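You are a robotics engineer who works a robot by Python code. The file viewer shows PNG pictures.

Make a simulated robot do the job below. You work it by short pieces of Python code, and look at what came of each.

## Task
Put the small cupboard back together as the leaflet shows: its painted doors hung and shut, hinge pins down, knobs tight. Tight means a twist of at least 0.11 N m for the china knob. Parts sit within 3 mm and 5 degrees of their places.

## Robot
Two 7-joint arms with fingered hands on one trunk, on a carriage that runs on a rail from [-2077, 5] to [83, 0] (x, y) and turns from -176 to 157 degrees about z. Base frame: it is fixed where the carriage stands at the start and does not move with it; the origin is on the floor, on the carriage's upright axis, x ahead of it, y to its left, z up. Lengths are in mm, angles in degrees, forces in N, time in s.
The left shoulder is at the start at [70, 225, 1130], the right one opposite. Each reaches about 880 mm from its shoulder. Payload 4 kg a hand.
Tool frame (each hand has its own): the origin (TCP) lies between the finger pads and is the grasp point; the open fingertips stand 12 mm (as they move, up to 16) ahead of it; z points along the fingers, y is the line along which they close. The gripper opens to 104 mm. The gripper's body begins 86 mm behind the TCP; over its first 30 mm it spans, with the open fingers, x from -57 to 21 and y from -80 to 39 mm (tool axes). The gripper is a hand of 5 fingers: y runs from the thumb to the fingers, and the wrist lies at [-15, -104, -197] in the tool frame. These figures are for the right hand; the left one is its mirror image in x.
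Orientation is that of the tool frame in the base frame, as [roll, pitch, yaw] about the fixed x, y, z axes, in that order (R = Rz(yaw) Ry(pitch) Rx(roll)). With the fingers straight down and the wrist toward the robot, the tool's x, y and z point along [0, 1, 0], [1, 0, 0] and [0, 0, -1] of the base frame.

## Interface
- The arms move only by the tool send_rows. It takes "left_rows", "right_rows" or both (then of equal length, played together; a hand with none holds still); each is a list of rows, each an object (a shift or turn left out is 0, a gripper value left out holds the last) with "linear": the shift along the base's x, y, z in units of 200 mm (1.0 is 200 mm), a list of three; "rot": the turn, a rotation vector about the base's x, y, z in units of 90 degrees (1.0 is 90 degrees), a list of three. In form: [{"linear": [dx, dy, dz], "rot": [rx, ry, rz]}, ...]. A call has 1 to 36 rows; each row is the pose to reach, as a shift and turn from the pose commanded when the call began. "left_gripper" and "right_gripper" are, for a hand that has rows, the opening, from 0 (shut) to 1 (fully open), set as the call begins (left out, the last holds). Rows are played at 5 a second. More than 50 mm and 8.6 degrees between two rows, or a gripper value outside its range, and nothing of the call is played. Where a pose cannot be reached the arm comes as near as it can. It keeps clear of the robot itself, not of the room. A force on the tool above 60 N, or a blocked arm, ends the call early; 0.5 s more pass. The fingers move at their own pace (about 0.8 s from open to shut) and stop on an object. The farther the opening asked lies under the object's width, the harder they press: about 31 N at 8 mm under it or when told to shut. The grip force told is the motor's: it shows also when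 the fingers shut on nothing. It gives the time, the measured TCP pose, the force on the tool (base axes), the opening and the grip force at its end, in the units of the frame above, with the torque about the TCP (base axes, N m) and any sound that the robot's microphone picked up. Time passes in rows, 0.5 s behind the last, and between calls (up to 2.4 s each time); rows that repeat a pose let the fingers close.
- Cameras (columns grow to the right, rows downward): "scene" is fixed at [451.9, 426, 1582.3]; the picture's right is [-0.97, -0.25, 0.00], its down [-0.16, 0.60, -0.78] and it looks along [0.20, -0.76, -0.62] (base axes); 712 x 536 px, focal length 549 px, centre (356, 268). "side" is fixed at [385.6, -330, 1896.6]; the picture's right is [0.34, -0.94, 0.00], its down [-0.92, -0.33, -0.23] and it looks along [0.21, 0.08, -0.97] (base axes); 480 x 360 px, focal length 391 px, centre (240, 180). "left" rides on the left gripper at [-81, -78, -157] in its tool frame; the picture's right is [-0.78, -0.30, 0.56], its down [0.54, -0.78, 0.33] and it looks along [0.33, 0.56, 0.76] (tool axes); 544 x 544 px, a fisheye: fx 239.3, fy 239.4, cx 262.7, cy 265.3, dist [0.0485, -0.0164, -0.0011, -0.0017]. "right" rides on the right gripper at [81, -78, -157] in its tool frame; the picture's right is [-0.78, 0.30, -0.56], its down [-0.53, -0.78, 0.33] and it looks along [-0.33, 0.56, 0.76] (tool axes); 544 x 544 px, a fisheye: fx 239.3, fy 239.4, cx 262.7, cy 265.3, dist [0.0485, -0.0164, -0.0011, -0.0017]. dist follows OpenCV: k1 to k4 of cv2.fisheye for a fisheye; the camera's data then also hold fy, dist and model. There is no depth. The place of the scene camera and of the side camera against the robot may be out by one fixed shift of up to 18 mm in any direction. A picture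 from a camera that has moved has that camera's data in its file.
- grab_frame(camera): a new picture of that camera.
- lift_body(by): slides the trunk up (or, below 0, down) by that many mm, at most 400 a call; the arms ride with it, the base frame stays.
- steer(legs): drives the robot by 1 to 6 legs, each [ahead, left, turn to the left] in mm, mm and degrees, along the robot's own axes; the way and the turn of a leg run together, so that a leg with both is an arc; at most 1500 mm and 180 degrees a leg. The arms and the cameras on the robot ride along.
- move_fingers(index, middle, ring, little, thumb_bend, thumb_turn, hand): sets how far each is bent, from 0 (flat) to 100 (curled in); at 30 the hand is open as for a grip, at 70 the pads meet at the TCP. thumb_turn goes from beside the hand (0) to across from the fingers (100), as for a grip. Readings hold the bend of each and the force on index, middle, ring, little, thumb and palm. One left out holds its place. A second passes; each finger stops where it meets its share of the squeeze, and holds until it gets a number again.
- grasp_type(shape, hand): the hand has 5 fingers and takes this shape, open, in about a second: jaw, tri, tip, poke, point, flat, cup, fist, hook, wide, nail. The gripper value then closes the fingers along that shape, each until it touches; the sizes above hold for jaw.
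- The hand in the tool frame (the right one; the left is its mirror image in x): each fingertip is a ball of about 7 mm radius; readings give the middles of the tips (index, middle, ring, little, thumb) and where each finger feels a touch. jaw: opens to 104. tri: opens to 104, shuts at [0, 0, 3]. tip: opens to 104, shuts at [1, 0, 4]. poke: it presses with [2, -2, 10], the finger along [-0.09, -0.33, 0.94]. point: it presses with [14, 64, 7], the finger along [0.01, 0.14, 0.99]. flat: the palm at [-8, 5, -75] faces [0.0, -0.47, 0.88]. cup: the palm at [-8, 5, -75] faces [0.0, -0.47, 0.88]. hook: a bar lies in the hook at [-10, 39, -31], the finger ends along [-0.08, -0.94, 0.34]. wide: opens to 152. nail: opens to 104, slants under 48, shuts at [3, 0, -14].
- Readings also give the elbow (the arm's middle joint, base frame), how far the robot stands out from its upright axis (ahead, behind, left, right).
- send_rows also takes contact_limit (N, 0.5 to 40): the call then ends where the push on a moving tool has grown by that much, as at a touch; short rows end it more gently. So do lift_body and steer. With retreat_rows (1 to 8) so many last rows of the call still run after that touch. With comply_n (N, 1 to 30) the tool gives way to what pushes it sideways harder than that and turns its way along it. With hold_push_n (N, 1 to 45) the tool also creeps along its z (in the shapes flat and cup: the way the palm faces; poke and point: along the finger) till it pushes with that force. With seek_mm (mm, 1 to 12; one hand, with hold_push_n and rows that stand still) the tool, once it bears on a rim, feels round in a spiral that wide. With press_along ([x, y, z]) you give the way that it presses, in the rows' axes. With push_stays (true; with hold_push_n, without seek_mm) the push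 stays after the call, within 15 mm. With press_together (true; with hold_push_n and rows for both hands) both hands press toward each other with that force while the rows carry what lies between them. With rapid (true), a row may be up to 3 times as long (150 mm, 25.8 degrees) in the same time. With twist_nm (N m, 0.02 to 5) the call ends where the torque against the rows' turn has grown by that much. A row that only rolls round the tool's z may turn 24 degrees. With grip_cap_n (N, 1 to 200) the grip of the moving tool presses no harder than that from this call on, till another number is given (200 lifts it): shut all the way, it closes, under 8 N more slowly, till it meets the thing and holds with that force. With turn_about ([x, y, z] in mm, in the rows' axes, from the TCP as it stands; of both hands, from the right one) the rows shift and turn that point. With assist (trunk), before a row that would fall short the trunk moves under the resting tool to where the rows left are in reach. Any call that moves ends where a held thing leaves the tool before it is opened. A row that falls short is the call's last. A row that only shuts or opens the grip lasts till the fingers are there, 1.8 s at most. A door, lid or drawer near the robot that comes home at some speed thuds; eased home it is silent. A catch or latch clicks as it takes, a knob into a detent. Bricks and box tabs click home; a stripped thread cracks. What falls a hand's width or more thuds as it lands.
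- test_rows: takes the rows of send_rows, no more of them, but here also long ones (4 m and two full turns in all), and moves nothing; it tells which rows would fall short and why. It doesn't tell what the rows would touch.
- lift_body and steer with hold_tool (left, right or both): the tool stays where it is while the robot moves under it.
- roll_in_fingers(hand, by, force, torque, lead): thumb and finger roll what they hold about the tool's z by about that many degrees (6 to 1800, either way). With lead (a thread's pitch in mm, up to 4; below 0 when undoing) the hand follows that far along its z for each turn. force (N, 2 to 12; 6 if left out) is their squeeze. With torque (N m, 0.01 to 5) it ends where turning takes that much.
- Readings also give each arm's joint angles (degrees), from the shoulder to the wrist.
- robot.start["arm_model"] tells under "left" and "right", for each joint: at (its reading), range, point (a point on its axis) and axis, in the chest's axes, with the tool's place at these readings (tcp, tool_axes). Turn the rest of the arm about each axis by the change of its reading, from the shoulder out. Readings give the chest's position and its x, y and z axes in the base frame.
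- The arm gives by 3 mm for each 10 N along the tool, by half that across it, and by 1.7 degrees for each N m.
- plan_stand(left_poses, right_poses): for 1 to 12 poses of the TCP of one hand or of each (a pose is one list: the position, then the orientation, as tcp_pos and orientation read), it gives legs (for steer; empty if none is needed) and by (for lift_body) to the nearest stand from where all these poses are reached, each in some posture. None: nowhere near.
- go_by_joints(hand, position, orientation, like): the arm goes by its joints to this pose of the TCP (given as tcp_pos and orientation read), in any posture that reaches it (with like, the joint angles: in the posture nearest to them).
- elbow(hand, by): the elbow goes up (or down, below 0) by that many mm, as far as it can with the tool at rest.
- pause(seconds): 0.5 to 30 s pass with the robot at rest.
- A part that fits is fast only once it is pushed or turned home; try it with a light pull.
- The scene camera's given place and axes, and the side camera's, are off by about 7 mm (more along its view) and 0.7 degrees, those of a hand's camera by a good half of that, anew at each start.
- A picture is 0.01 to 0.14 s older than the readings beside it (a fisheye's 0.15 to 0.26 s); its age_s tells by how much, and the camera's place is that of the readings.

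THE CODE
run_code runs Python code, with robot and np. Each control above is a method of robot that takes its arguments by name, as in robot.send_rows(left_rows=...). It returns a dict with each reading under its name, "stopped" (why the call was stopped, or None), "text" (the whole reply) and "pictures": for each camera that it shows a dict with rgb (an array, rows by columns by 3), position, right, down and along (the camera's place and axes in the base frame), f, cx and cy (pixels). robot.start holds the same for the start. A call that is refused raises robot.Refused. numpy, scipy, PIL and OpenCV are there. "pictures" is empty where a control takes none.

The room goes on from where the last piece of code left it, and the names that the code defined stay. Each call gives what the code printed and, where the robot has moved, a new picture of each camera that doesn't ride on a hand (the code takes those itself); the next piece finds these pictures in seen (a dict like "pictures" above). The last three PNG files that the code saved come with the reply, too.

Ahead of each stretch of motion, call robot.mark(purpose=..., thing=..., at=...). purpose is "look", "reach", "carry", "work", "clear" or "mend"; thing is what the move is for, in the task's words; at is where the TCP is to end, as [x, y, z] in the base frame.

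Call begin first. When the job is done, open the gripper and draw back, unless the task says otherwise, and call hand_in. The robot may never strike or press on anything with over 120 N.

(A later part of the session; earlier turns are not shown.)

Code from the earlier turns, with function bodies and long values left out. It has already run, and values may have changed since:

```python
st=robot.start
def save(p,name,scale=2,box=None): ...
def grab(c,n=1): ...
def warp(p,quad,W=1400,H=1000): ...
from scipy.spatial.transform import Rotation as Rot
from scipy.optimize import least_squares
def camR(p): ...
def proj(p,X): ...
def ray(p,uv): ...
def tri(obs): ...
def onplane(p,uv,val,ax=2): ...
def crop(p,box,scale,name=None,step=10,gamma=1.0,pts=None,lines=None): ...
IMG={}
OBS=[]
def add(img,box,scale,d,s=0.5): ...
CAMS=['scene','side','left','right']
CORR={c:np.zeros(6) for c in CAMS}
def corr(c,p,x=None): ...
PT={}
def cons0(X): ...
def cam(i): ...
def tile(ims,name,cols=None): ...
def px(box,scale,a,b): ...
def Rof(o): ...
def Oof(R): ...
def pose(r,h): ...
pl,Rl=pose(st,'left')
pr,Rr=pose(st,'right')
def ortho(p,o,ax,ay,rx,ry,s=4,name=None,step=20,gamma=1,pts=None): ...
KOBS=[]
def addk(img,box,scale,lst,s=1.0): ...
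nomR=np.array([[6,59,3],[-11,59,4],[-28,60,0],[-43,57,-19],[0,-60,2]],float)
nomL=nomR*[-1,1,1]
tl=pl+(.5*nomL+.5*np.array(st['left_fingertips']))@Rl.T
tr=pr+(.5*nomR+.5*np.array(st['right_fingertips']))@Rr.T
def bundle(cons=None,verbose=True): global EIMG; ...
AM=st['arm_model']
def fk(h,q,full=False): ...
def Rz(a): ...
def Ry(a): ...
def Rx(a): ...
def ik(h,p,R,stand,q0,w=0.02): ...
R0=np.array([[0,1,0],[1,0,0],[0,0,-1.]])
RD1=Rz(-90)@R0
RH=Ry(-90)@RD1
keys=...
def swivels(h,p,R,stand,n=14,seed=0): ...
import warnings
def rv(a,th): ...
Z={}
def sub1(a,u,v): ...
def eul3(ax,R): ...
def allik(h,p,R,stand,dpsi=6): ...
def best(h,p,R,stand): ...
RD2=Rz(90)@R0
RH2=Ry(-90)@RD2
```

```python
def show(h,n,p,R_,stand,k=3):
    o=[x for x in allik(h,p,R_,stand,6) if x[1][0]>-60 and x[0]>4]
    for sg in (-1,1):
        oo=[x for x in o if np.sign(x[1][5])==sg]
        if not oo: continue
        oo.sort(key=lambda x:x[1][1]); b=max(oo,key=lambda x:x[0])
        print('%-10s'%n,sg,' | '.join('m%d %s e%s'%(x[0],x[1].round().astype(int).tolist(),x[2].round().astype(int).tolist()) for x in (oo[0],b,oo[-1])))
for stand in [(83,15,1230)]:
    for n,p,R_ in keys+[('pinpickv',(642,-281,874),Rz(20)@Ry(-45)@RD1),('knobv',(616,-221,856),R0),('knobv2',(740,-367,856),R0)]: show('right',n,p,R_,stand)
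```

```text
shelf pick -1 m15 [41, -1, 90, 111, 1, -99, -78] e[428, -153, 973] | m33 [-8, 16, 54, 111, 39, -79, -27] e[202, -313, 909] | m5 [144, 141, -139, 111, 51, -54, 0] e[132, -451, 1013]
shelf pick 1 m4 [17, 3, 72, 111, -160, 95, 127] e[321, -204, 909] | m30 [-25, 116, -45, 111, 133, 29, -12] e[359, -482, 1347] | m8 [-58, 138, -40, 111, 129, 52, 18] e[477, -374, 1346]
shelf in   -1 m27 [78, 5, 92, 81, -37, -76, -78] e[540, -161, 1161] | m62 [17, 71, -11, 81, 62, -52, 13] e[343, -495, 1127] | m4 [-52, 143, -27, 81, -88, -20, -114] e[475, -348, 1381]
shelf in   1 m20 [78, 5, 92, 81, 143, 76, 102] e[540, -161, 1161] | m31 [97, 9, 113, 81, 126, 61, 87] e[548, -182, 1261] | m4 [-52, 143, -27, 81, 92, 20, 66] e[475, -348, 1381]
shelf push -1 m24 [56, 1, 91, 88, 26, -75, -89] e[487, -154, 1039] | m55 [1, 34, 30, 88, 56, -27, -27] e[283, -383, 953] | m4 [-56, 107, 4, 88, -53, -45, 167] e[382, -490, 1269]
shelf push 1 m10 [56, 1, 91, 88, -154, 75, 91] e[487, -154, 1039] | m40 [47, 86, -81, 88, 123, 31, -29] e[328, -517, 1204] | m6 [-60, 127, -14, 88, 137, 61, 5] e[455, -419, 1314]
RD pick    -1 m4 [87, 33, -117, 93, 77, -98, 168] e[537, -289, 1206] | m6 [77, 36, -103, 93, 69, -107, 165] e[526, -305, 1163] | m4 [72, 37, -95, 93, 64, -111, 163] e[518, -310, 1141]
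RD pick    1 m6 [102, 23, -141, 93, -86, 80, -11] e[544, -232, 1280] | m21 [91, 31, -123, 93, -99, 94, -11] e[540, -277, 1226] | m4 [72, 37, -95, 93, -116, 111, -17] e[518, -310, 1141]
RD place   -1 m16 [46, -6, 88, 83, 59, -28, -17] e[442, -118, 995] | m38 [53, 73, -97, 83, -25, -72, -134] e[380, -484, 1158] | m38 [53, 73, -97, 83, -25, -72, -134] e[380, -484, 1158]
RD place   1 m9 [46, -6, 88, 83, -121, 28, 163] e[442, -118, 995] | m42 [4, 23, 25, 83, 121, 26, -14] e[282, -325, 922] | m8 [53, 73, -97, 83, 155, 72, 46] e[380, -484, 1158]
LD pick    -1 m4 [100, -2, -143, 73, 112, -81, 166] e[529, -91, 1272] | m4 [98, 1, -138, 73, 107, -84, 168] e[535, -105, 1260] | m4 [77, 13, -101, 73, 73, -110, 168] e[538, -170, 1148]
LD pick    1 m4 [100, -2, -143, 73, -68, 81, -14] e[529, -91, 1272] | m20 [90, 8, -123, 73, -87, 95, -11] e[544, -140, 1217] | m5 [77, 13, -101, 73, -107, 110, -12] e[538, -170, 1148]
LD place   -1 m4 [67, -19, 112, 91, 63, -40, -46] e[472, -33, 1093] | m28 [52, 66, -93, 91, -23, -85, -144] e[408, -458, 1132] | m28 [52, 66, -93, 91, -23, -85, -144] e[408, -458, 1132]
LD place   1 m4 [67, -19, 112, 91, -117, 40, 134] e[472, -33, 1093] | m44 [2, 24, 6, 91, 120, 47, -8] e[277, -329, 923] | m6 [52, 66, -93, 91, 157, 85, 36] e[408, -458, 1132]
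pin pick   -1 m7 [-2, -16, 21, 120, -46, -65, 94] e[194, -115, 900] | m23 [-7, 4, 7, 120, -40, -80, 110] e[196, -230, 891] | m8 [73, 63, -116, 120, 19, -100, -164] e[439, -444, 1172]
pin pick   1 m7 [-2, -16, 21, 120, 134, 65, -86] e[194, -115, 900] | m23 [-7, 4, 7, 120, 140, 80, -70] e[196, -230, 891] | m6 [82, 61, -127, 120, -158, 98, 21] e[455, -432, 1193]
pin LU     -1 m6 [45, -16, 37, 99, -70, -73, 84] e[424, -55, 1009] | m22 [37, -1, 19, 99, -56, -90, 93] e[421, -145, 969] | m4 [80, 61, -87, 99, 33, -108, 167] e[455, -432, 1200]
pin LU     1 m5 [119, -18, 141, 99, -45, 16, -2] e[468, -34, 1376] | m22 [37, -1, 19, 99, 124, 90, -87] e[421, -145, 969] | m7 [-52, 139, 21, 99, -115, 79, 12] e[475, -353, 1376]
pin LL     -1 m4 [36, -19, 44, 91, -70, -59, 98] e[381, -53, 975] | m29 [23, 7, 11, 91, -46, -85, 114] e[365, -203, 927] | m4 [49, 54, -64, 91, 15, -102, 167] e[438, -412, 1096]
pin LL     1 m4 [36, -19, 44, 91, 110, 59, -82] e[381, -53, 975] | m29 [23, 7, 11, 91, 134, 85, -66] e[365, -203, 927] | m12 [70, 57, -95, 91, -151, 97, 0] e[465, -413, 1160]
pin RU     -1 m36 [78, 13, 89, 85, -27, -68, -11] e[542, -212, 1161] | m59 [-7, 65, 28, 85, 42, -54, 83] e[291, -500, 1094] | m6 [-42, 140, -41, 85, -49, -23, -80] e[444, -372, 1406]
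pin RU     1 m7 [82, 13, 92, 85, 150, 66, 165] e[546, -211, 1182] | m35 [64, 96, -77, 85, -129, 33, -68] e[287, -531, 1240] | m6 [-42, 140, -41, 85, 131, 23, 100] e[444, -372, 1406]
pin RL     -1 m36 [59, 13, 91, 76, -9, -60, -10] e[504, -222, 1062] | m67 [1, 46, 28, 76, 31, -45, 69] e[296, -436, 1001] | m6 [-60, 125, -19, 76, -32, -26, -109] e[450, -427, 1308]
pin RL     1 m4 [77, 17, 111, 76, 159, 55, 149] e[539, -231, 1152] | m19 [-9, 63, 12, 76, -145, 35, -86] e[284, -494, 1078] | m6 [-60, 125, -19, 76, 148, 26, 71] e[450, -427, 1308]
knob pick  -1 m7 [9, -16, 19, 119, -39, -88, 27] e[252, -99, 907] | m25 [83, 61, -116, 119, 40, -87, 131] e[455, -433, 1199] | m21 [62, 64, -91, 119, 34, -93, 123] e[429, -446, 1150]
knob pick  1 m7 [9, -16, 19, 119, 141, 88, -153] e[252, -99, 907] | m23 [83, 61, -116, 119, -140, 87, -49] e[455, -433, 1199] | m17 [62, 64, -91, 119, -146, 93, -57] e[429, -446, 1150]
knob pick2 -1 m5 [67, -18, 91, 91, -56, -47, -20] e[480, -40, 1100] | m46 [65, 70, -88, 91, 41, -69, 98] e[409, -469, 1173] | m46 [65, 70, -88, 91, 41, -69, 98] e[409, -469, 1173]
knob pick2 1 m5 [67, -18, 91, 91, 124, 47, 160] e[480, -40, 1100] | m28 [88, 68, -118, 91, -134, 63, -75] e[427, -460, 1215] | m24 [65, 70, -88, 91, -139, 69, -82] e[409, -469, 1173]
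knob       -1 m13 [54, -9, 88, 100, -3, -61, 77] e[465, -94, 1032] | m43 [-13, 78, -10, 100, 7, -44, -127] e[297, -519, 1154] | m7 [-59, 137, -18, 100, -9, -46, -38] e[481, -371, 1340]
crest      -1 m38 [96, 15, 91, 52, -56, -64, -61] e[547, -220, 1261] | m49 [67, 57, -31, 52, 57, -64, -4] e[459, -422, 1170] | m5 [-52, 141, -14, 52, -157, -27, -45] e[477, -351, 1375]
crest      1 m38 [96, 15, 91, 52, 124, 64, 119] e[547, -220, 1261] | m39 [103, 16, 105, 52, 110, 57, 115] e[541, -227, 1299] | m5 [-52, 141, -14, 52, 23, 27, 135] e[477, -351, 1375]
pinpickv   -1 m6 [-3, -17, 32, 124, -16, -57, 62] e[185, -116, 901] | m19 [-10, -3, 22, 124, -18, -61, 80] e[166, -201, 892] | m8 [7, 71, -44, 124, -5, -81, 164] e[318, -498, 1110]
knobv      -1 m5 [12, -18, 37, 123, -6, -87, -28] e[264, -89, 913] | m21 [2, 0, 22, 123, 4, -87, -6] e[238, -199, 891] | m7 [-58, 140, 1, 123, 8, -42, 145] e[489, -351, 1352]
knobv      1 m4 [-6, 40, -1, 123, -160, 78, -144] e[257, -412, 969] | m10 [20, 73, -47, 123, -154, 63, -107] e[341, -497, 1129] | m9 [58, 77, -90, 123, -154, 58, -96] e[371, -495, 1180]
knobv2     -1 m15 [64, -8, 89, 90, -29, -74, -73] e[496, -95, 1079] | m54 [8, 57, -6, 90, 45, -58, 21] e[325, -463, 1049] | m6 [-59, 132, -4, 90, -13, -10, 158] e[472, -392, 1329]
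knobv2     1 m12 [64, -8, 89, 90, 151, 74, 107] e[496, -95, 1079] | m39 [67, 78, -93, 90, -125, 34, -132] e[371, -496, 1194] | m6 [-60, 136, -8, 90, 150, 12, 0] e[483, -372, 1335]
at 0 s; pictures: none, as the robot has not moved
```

```python
from scipy.spatial.transform import Slerp
from scipy.ndimage import gaussian_filter1d
CMD={}; LAST={'r':st}
def sync(r,hands=('left','right')):
    LAST['r']=r
    for h in hands: CMD[h]=pose(r,h)
def ang(Ra,Rb): return np.degrees(Rot.from_matrix(Ra@Rb.T).magnitude())
def path(start,wps,v=38,w=6.5,sig=0.8,n=None):
    # wps: (p,R[,v[,w]]); a smooth path through them, sampled per row
    ps=[np.array(start[0],float)];Rs=[start[1]];ts=[0]
    for x in wps:
        p=np.array(x[0],float);R=Rs[-1] if x[1] is None else x[1]
        vv=x[2] if len(x)>2 else v; ww=x[3] if len(x)>3 else w
        ts.append(ts[-1]+max(np.linalg.norm(p-ps[-1])/vv,ang(R,Rs[-1])/ww,0.05)); ps.append(p);Rs.append(R)
    pad=2*sig; dt=.05; t=np.arange(-pad-3*sig,ts[-1]+pad+3*sig,dt); tc=np.clip(t,0,ts[-1])
    Pp=np.c_[[np.interp(tc,ts,np.array(ps)[:,i]) for i in range(3)]].T
    Q=Slerp(ts,Rot.from_matrix(np.array(Rs)))(tc).as_quat()
    for i in range(1,len(Q)):
        if Q[i]@Q[i-1]<0: Q[i]=-Q[i]
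    if sig>0: Pp=gaussian_filter1d(Pp,sig/dt,axis=0,mode='nearest');Q=gaussian_filter1d(Q,sig/dt,axis=0,mode='nearest')
    a,b=-sig*1.2,ts[-1]+sig*1.2
    N=n or max(1,int(np.ceil(b-a-1e-6))); out=[]
    for k in range(1,N+1):
        i=int(np.argmin(abs(t-(a+(b-a)*k/N)))); out.append((Pp[i],Rot.from_quat(Q[i]).as_matrix()))
    out[-1]=(ps[-1],Rs[-1]); return out
def torows(h,poses,base=None):
    p0,R0_=base or CMD[h]
    return [dict(linear=((np.array(p)-p0)/200).tolist(),rot=(np.degrees(Rot.from_matrix(R@R0_.T).as_rotvec())/90).tolist()) for p,R in poses]
def rep(r,h='right'):
    p,R=pose(r,h); e=np.degrees(Rot.from_matrix(R@CMD[h][1].T).as_rotvec())
    print('t=%.1f'%r['time'],h,'stopped:',r['stopped'],'tcp',p,'cmd',CMD[h][0].round(1),'rot err',e.round(1),'F',r[h+'_ft_force'],'M',r[h+'_moment'],'w',r[h+'_grip_width'],'gf',r[h+'_grip_force'])
    print('   q',r[h+'_joint angles'],'elbow',r[h+'_elbow'],'ff',r[h+'_finger forces'],'tips',r[h+'_fingertips'])
    std=('left_','right_','time','trunk travel','robot x','stands out','chest ')
    ex=[l for l in r['text'].split('\n') if not l.startswith(std) or 'touch' in l]
    if ex: print('   ',' | '.join(ex))
def play(right=None,left=None,quiet=False,resync=False,**kw):
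    H={h:x for h,x in (('right',right),('left',left)) if x is not None}
    N=max(len(x) for x in H.values())
    H={h:x+[x[-1]]*(N-len(x)) for h,x in H.items()}
    for k in range(0,N,36):
        r=robot.send_rows(**{h+'_rows':torows(h,x[k:k+36]) for h,x in H.items()},**kw); LAST['r']=r
        for h,x in H.items():
            tgt=x[k:k+36][-1]; m=pose(r,h)
            if r['stopped'] or resync or np.linalg.norm(m[0]-tgt[0])>8 or ang(m[1],tgt[1])>4: CMD[h]=m
            else: CMD[h]=(np.array(tgt[0],float),tgt[1])
        if r['stopped']: break
    if not quiet:
        for h in H: rep(r,h)
    return r
def test(right=None,left=None):
    H={h:x for h,x in (('right',right),('left',left)) if x is not None}
    N=max(len(x) for x in H.values()); H={h:x+[x[-1]]*(N-len(x)) for h,x in H.items()}
    ix=np.unique(np.linspace(0,N-1,min(N,36)).round().astype(int))
    r=robot.test_rows(**{h+'_rows':torows(h,[x[i] for i in ix]) for h,x in H.items()}); print(N,'rows:',r['text']); return r
def go(wps,h='right',v=38,w=6.5,sig=.8,hold=0,**kw):
    ps=path(CMD[h],wps,v,w,sig); return play(**{h:ps+[ps[-1]]*hold},**kw)
def snap(name,cams=('right',),n=3):
    for c in cams: IMG[c+name]=(c,grab(c,n))
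def mark(purpose,thing,at): robot.mark(purpose=purpose,thing=thing,at=[float(round(x,1)) for x in at])
mark('reach','shelf',[576,-451,855])
r=robot.steer(legs=[[83,0,0],[0,0,12]]); sync(r); print(r['text'])
RS=Ry(-6)@R0
pR=path(CMD['right'],[((574,-451,925),RS)])
pL=path(CMD['left'],[((450,440,1080),Rz(20)@R0)],n=len(pR)+4)
test(pR,pL)
```

```text
time: 2.2
left_tcp_pos: [692.2, 142.7, 1260.0]
left_orientation: [179.9, 0.0, 102.2]
left_ft_force: [-0.2, -0.4, 0.5]
left_moment: [-0.03, -0.01, 0.02]
left_grip_width: 103.6
left_grip_force: 0.0
left_shape: jaw
left_bend: [30.0, 30.0, 30.0, 30.0, 30.0, 97.0]
left_finger forces: [0.1, 0.1, 0.0, 0.1, 0.0, 0.0]
left_fingertips: [[-5.7, 57.7, 2.8], [10.6, 59.5, 4.5], [28.4, 60.2, -0.3], [42.5, 57.2, -18.8], [-0.2, -58.9, 1.9]]
left_joint angles: [104.8, 0.6, -45.5, 60.0, 45.6, -111.8, 41.3]
left_elbow: [427.4, 293.0, 1228.8]
right_tcp_pos: [612.5, -331.8, 1249.9]
right_orientation: [180.0, 0.0, 102.1]
right_ft_force: [-0.3, -0.7, 0.4]
right_moment: [-0.03, 0.02, -0.01]
right_grip_width: 103.7
right_grip_force: 0.0
right_shape: jaw
right_bend: [30.0, 30.0, 30.0, 30.0, 30.0, 97.0]
right_finger forces: [0.0, 0.0, 0.0, 0.1, 0.0, 0.0]
right_fingertips: [[6.3, 58.2, 1.8], [-11.1, 59.4, 3.9], [-28.4, 58.5, 0.6], [-42.8, 57.0, -18.7], [-0.3, -58.7, 1.5]]
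right_joint angles: [7.0, 117.9, 24.7, 95.1, 113.4, -80.3, 16.1]
right_elbow: [255.5, -493.5, 1296.9]
trunk travel left (down, up): [-625.0, 315.0]
robot x, y, heading: [83.8, 0.9, 12.4]
stands out: [701.0, 2353.0, 627.0, 594.0]
chest position: [84.0, 0.6, 1130.6]
chest axes: [[0.9779, 0.2092, 0.0002], [-0.2092, 0.9779, -0.0007], [-0.0003, 0.0007, 1.0]]
16 rows: every row is in reach
left fingertips at the last pose, as now bent (base frame): [[507.0, 453.0, 1077.0], [502.0, 470.0, 1076.0], [497.0, 486.0, 1080.0], [489.0, 499.0, 1099.0], [395.0, 419.0, 1078.0]]
right fingertips at the last pose, as now bent (base frame): [[631.0, -446.0, 928.0], [632.0, -463.0, 927.0], [632.0, -480.0, 931.0], [628.0, -495.0, 949.0], [515.0, -452.0, 916.0]]
at 2 s; pictures: scene, side
```

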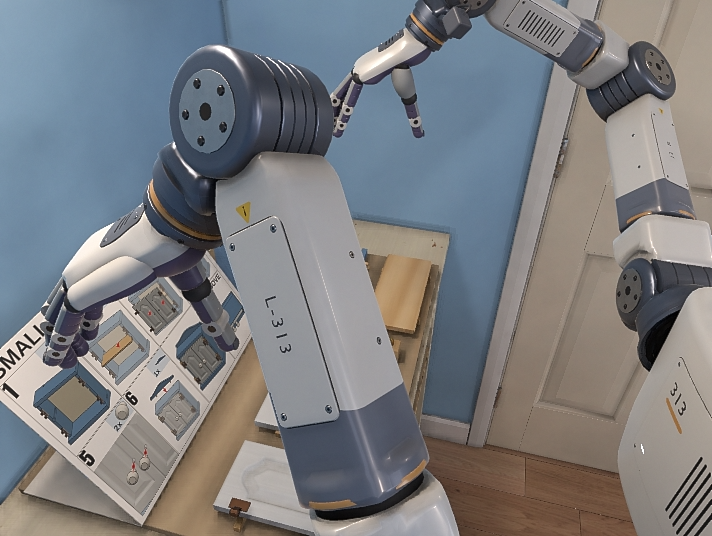

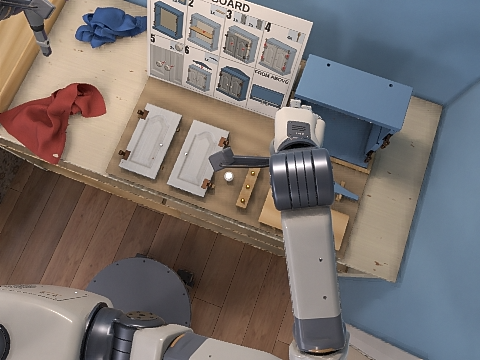

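```python
RD={}
snap('1',CAMS); RD['1']=LAST['r']
r=robot.grasp_type(shape='wide',hand='right'); print(r['right_fingertips'],r['right_grip_width'])
pR=path(CMD['right'],[((574,-451,925),RS)],n=16)
r=play(pR,pL,right_gripper=0.8)
snap('2',('right','scene','side')); RD['2']=r
save(IMG['right2'][1],'a.png',2); save(IMG['right1'][1],'b.png',2); save(IMG['scene2'][1],'c.png',2)
```

```text
[[6.0, 82.6, -13.8], [-12.0, 81.8, -12.9], [-27.9, 82.7, -14.9], [-45.0, 73.7, -34.3], [-1.8, -82.6, -14.3]] 151.6
t=6.9 right stopped: None tcp [ 571.7 -452.3  924.9] cmd [ 574. -451.  925.] rot err [-0.1  0.1  0.2] F [0.5, 0.5, 0.7] M [0.01, 0.01, 0.02] w 120.7 gf 0.1
   q [-12.9, 43.5, 51.8, 120.3, 54.6, -90.9, 0.3] elbow [209.7, -455.0, 894.9] ff [0.0, 0.0, 0.0, 0.1, 0.0, 0.0] tips [[6.1, 66.2, -2.3], [-10.5, 67.8, -0.9], [-28.6, 67.3, -5.1], [-43.1, 66.1, -25.3], [1.1, -67.6, -3.0]]
    left joints allow a turn about the tool's z of: [200.0, -130.0] | right joints allow a turn about the tool's z of: [60.0, -130.0]
t=6.9 left stopped: None tcp [ 451.6  439.2 1079.5] cmd [ 450.  440. 1080.] rot err [-0.3  0.1 -0.2] F [-0.1, -0.7, -0.7] M [0.02, 0.0, 0.0] w 103.6 gf 0.1
   q [92.8, 81.3, -62.9, 125.5, 79.1, -90.7, 49.5] elbow [102.2, 576.0, 1141.3] ff [0.1, 0.0, 0.1, 0.0, 0.0, 0.0] tips [[-5.7, 57.7, 2.8], [10.6, 59.5, 4.5], [28.4, 60.2, -0.3], [42.5, 57.2, -18.8], [-0.2, -58.9, 1.9]]
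    left joints allow a turn about the tool's z of: [200.0, -130.0] | right joints allow a turn about the tool's z of: [60.0, -130.0]
at 7 s; pictures: scene, side, a.png, b.png, c.png
```

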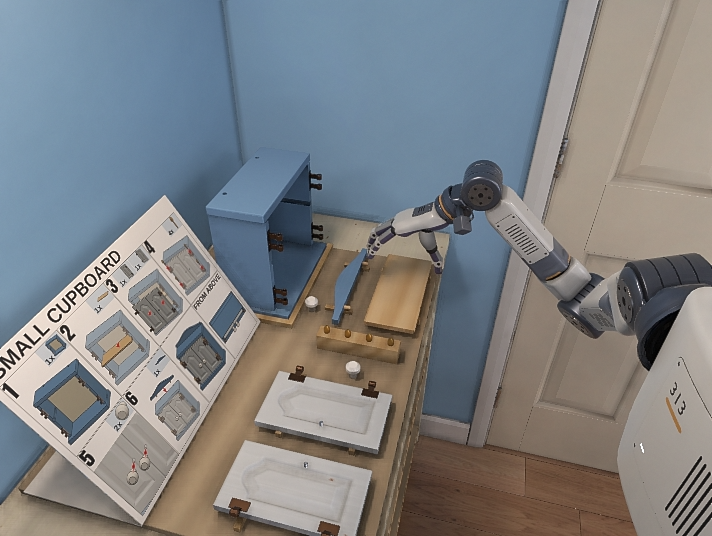

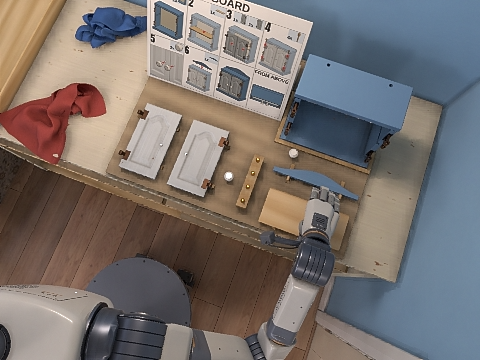

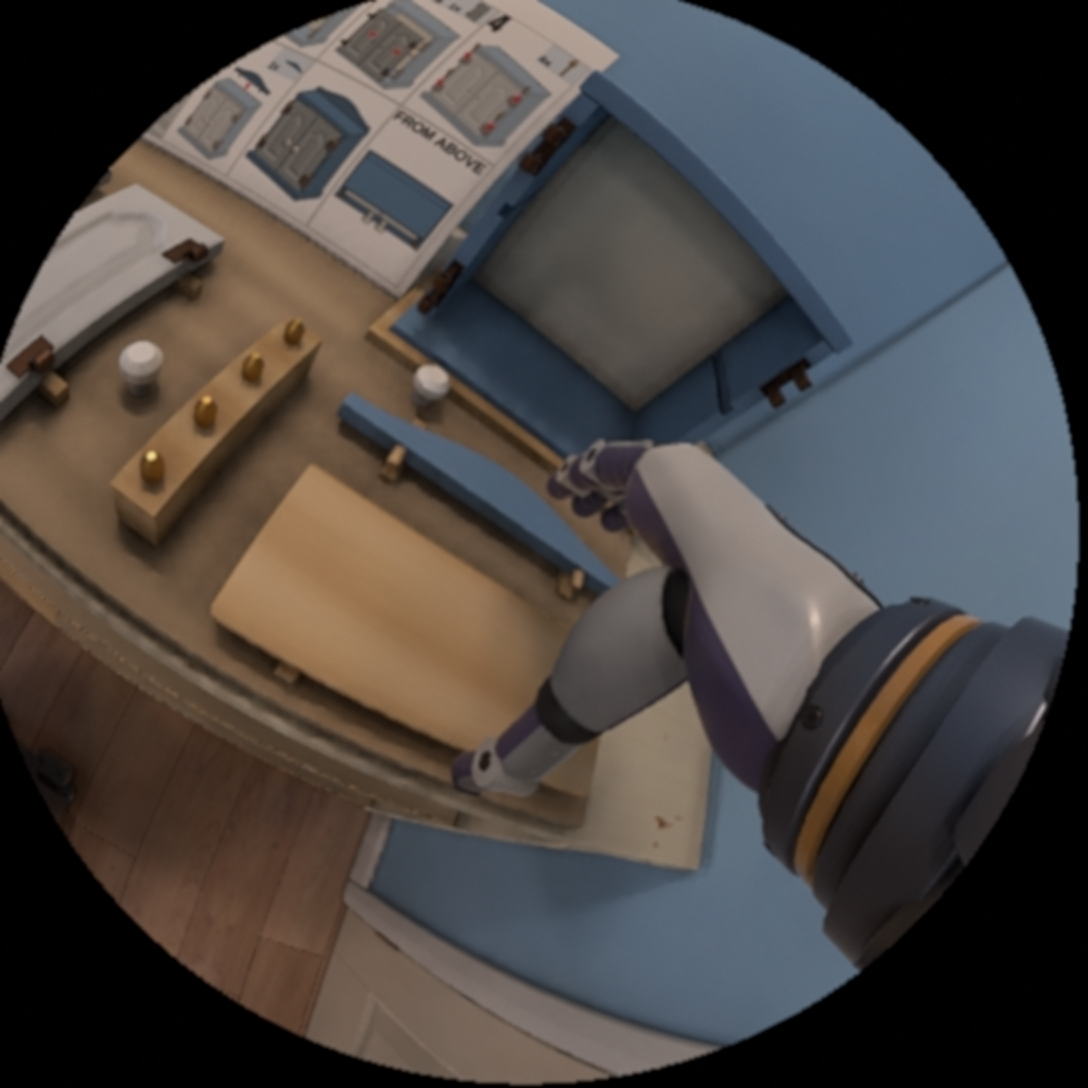

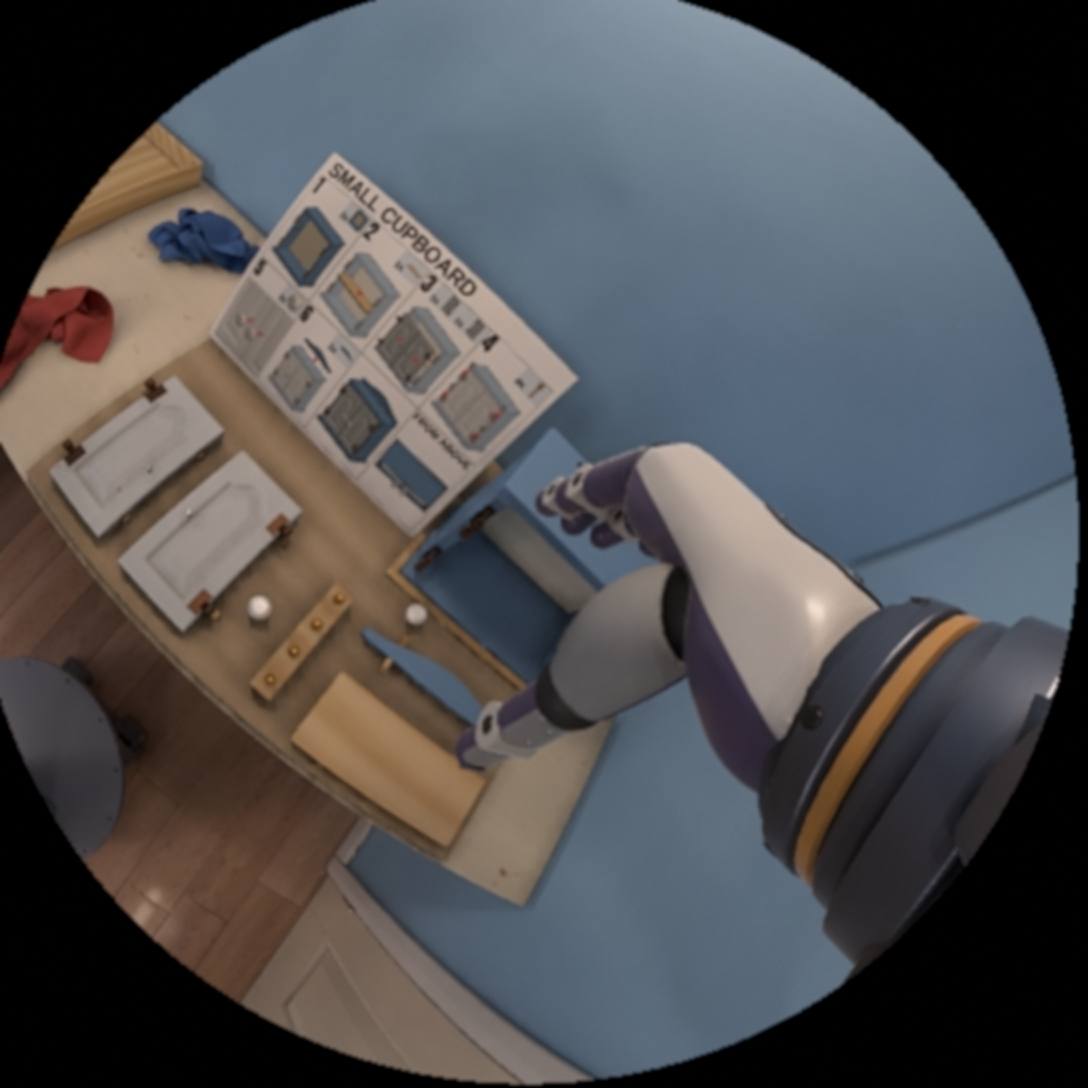

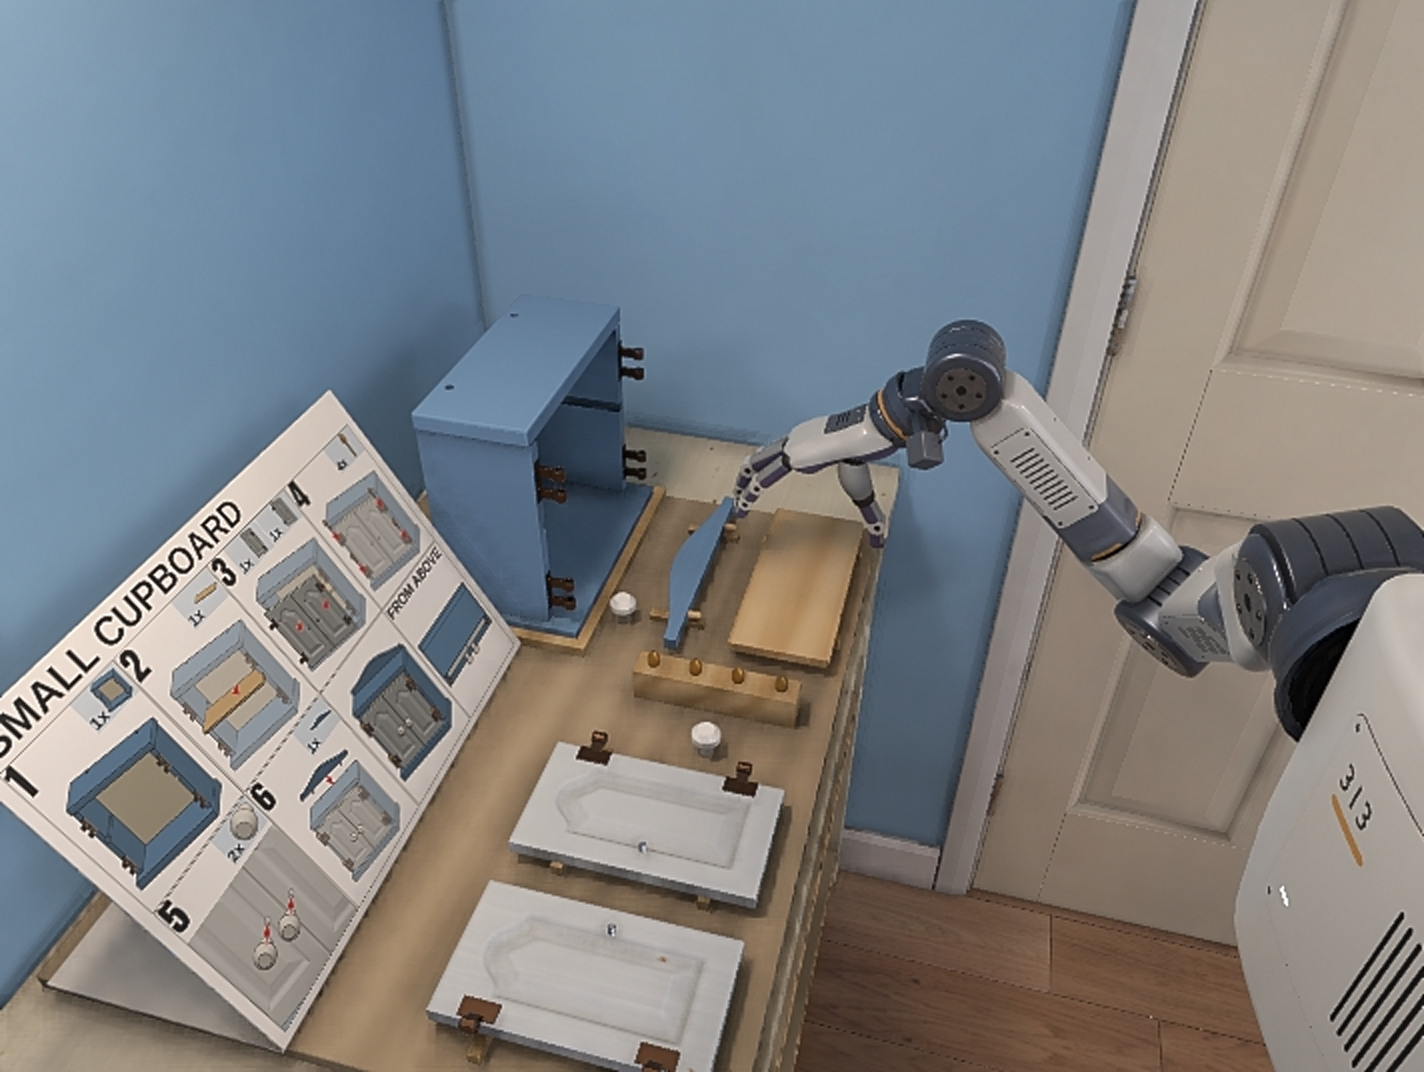

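```python
R2=cam('right2')
print(IMG['right2'][1]['position'],pose(RD['2'],'right')[0]+pose(RD['2'],'right')[1]@[81,-78,-157],CMD['right'][0]+RS@[81,-78,-157])
crop(R2,(180,25,435,225),5,'a.png',gamma=.6,step=20)
crop(R2,(45,105,315,350),5,'b.png',gamma=.8,step=20)
crop(cam('scene2'),(200,140,450,340),5,'c.png',gamma=.7,step=20)
```

```text
[ 479.4 -371.1 1072.9] [ 477.69 -371.37 1072.91] [ 480.02 -370.   1072.99]
at 7 s; pictures: a.png, b.png, c.png
```

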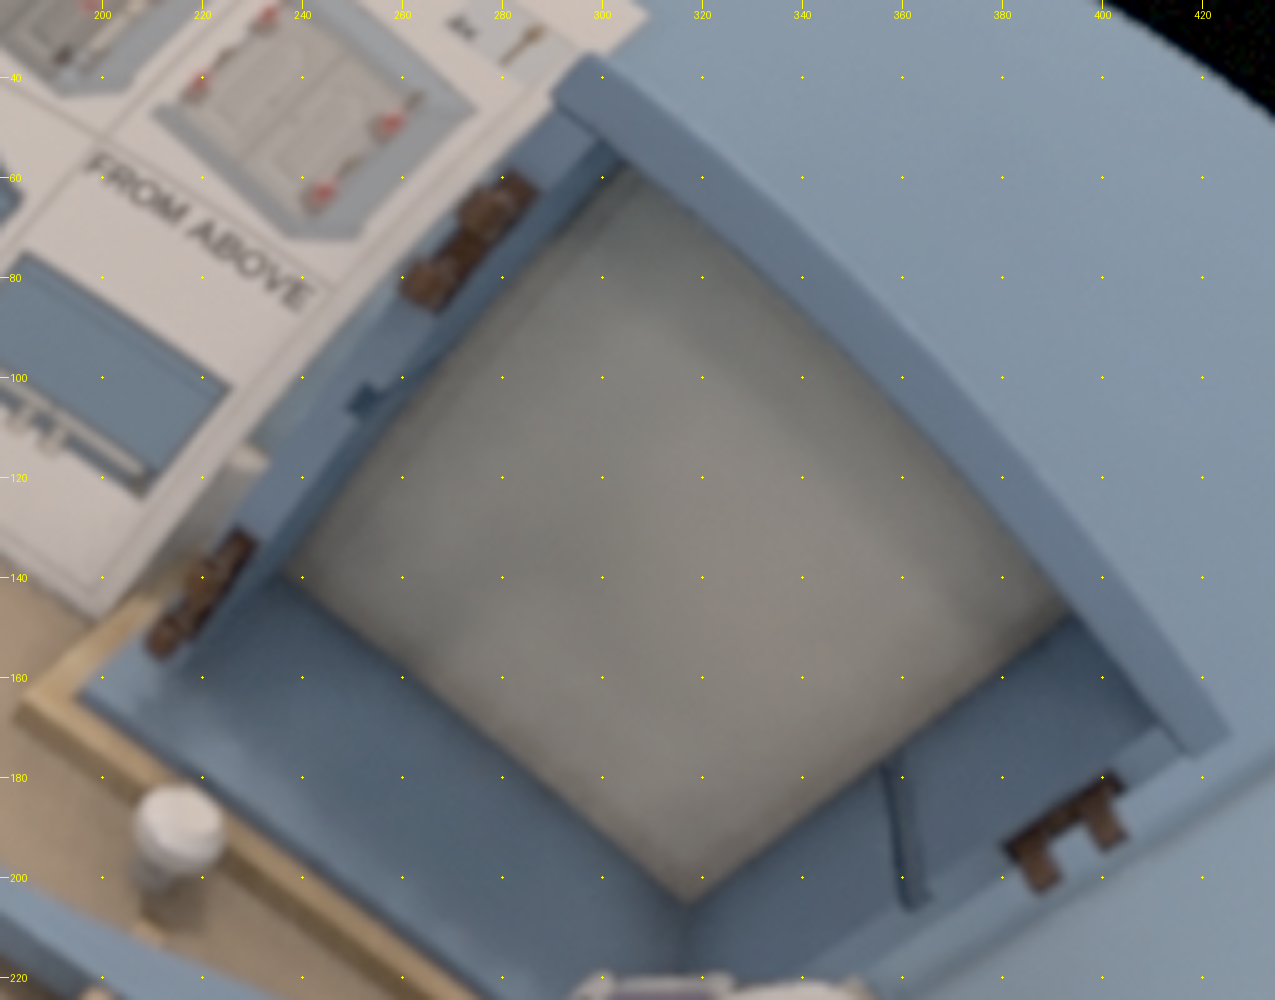

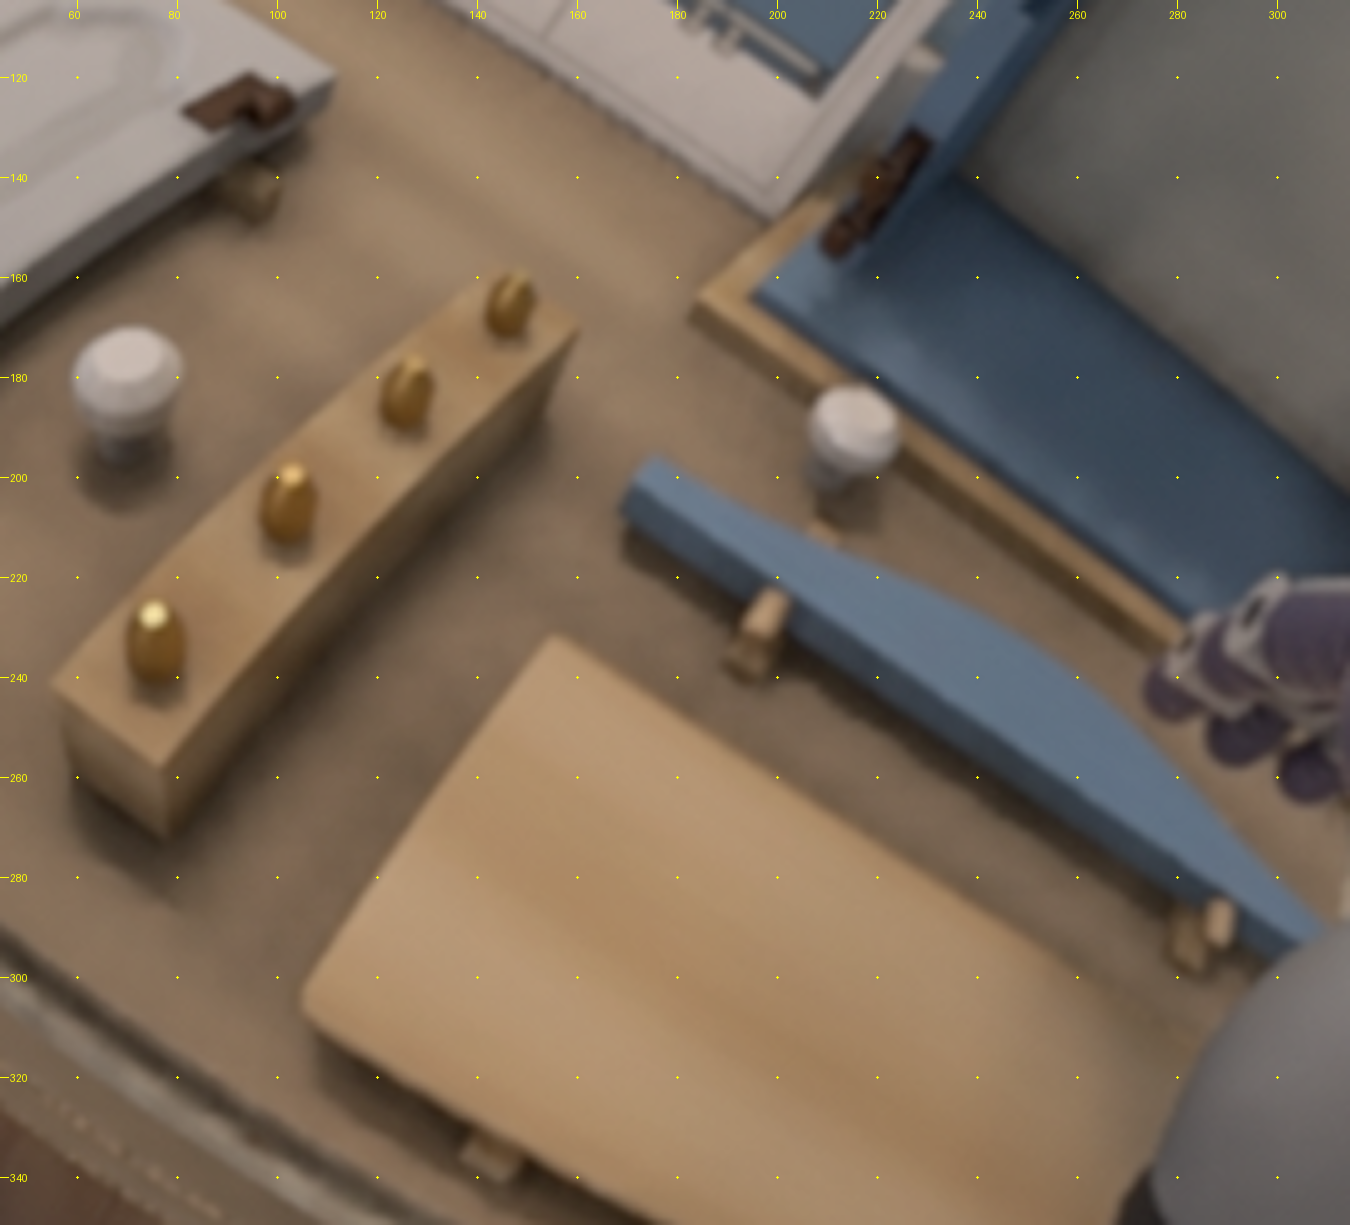

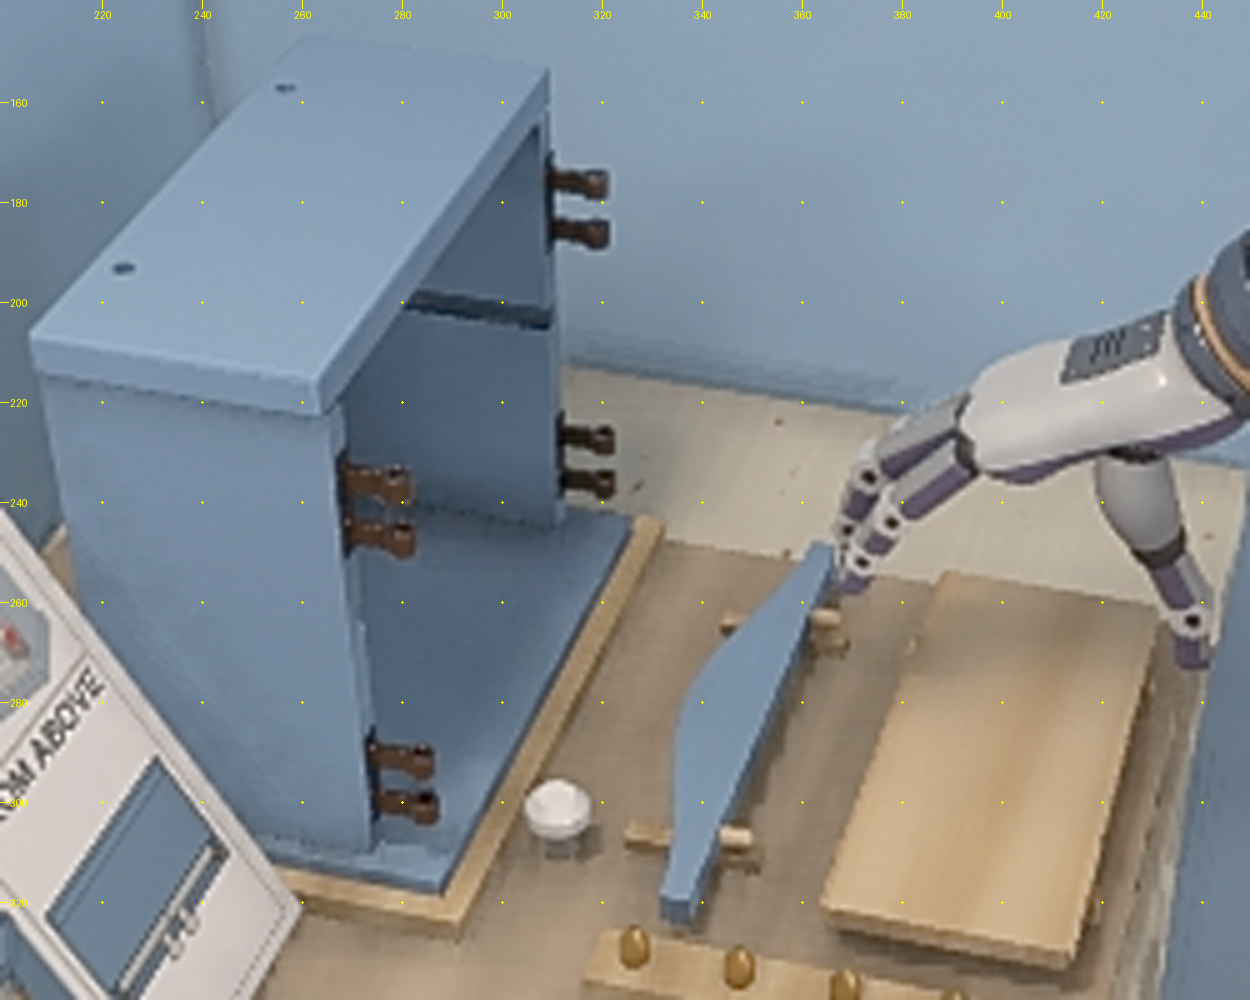

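```python
add('right2',(180,25),5,dict(TFL=(590,53),TFR=(1230,733),TFLu=(551,96),TFRu=(1194,758)),.7)
add('right2',(45,105),5,dict(RDtr=(337,72),kA=(127,378),kB=(855,428),p1=(510,305),p2=(407,394),p3=(288,505),p4=(156,642),Sfl=(555,633),Snl=(301,992),Ctl=(655,455),Cbl=(634,478)),.7)
add('scene2',(200,140),5,dict(TFL=(319,377),TFR=(549,68),TBR=(302,33),hL=(123,268),hR=(285,88),Sfr=(946,571),Snr=(1160,606),Snl=(1077,948),RU1=(597,175),RL1=(602,431),TFLu=(318,414)))
add('right1',(0,0),2,dict(LDtl=(174,377),LDtr=(224,429),LDbr=(97,533),LDbl=(50,471),RDtl=(243,451),RDtr=(301,512),RDbr=(181,629),RDbl=(119,562),p1=(340,598),p2=(317,624),p3=(293,650),p4=(270,679),kA=(259,607),kB=(415,614),Sfl=(342,672),Snl=(291,737),Snr=(446,845),TBL=(554,428)),.7)
p2=np.array([573.0,-451.8,924.9]); t2=p2+np.array(RD['2']['right_fingertips'])@RS.T
addk('scene2',(200,140),5,[(t2[0],(850,578)),(t2[4],(1191,655))],.8)
def cons1(X):
    r=cons0(X); r+=[(X['Snr'][2]-X['Sfl'][2])/.3,(X['TFLu'][2]-X['TFRu'][2])/.3,(X['RU1'][2]-X['LU1'][2])/.3,(X['RL1'][2]-X['LL1'][2])/.3]
    for a,b in [('LU1','LL1'),('LU1','LU2'),('LL1','LL2'),('RU1','RL1'),('TFL','TFLu'),('TFR','TFRu')]: r+=list((X[a]-X[b])[:2]/.3)
    return r
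bundle(cons1)
R2=cam('right2'); S2=cam('scene2')
ortho(R2,(804.5,0,0),(0,-1,0),(0,0,-1),(300,590),(-1090,-830),4.5,'a.png',gamma=.6,step=20)
```

```text
Traceback (most recent call last):
  File "code17", line 12, in <module>
    bundle(cons1)
    ~~~~~~^^^^^^^
  File "code10", line 41, in bundle
    s=least_squares(res,x0,loss='soft_l1',f_scale=1.5,x_scale='jac',max_nfev=25)
  File "code10", line 38, in res
    if cons: r.append(np.array(cons({k:X[idx[k]] for k in names})))
                               ~~~~^^^^^^^^^^^^^^^^^^^^^^^^^^^^^^
  File "code17", line 9, in cons1
    r=cons0(X); r+=[(X['Snr'][2]-X['Sfl'][2])/.3,(X['TFLu'][2]-X['TFRu'][2])/.3,(X['RU1'][2]-X['LU1'][2])/.3,(X['RL1'][2]-X['LL1'][2])/.3]
                                                               ~^^^^^^^^
KeyError: 'TFRu'
at 7 s; pictures: none, as the robot has not moved
```

```python
def cons1(X):
    r=cons0(X); r+=[(X['Snr'][2]-X['Sfl'][2])/.3,(X['RU1'][2]-X['LU1'][2])/.3,(X['RL1'][2]-X['LL1'][2])/.3]
    for a,b in [('LU1','LL1'),('LU1','LU2'),('LL1','LL2'),('RU1','RL1'),('TFL','TFLu')]: r+=list((X[a]-X[b])[:2]/.3)
    return r
bundle(cons1)
R2=cam('right2'); S2=cam('scene2')
ortho(R2,(804.5,0,0),(0,-1,0),(0,0,-1),(300,590),(-1090,-830),4.5,'a.png',gamma=.6,step=20)
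```

```text
scene [  0.47 -10.05   8.73  -0.78  -0.39   0.66]
side [ 9.75 -0.92 -8.16  0.17  0.02  0.37]
left [-1.11  2.3  -6.38  0.31  0.08  0.3 ]
right [-0.92  0.84 -8.34  0.13 -0.09  0.02]
scene0 rms 0.40  [('K', [2.4, -0.0])]
side0 rms 0.20  []
left0 rms 0.24 [-0.04  0.08 -0.08  0.02  0.01  0.02] []
right0 rms 0.54 [-0.09 -0.31  0.56 -0.02 -0.   -0.03] [('K', [0.6, -2.7])]
right1 rms 0.60 [ 0.04  0.31 -0.04  0.12 -0.01  0.03] [('LDbr', [0.5, 1.9])]
right2 rms 0.44 [ 0.01  0.03 -0.67 -0.07  0.    0.  ] [('Snl', [-0.2, 1.6])]
scene2 rms 0.49  [('K', [1.7, 0.2])]
LDtl [738.5  74.4 856.5] [1.4 1.2 1.6]
LDtr [738.3 -33.9 856.5] [1.3 1.1 1.6]
LDbr [537.3 -33.5 856.5] [1.1 1.  1.6]
LDbl [537.7  74.1 856.5] [1.4 1.2 1.6]
RDtl [738.5 -70.5 856.6] [1.3 1.1 1.6]
RDtr [ 738.2 -178.6  856.6] [1.3 1.1 1.6]
RDbr [ 537.1 -178.4  856.5] [1.1 1.1 1.6]
RDbl [537.3 -70.6 856.5] [1.1 1.  1.6]
p1 [ 683.3 -282.4  872.9] [1.2 1.1 1.5]
p2 [ 642.9 -282.6  872.9] [1.1 1.  1.5]
p3 [ 602.8 -282.2  872.9] [1.  1.  1.5]
p4 [ 562.8 -282.2  872.9] [1.  1.  1.5]
kA [ 616.6 -222.1  854.2] [1.1 1.  1.7]
LDs [633.2 -14.6 866. ] [1.2 1.1 2.1]
RDs [633.  -89.6 865.3] [1.2 1.1 2.2]
TBL [ 911.9 -320.8 1075.6] [1.5 1.3 1.2]
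TBR [ 912.7 -570.3 1075.6] [1.8 1.8 1.2]
TFR [ 804.2 -570.3 1075.5] [1.6 1.6 1.2]
TFL [ 804.3 -320.6 1075.5] [1.2 1.1 1.2]
hL [ 900.  -370.7 1075.6] [1.5 1.4 1.2]
hR [ 900.  -521.  1075.6] [1.7 1.6 1.2]
kB [ 741.4 -368.5  854.9] [1.5 1.3 1.9]
Cbl [ 676.1 -331.3  853.9] [1.3 1.2 1.7]
Ctl [ 687.7 -330.7  853.8] [1.3 1.2 1.7]
Cbr [ 676.  -574.4  853.8] [1.7 1.9 1.7]
Ctr [ 687.8 -574.2  853.8] [1.6 1.9 1.7]
Sfl [ 625.2 -339.9  856.7] [1.2 1.1 1.7]
Sfr [ 624.7 -565.5  856.8] [1.5 1.7 1.7]
Snl [ 528.3 -340.1  856.9] [1.1 1.1 1.7]
Snr [ 527.3 -565.2  856.7] [1.5 1.9 1.7]
LU1 [ 782.  -330.6 1033.6] [1.2 1.2 1.4]
LU2 [ 782.  -330.6 1010.6] [1.2 1.3 1.6]
LL1 [ 782.  -330.6  906. ] [1.2 1.2 1.8]
LL2 [ 782.  -330.6  882. ] [1.3 1.3 2. ]
RU1 [ 781.8 -560.4 1033.6] [1.6 1.7 1.5]
RL1 [ 781.9 -560.4  906.1] [1.6 1.7 1.8]
TFLu [ 804.4 -320.7 1060.5] [1.2 1.1 1.4]
at 7 s; pictures: a.png
```

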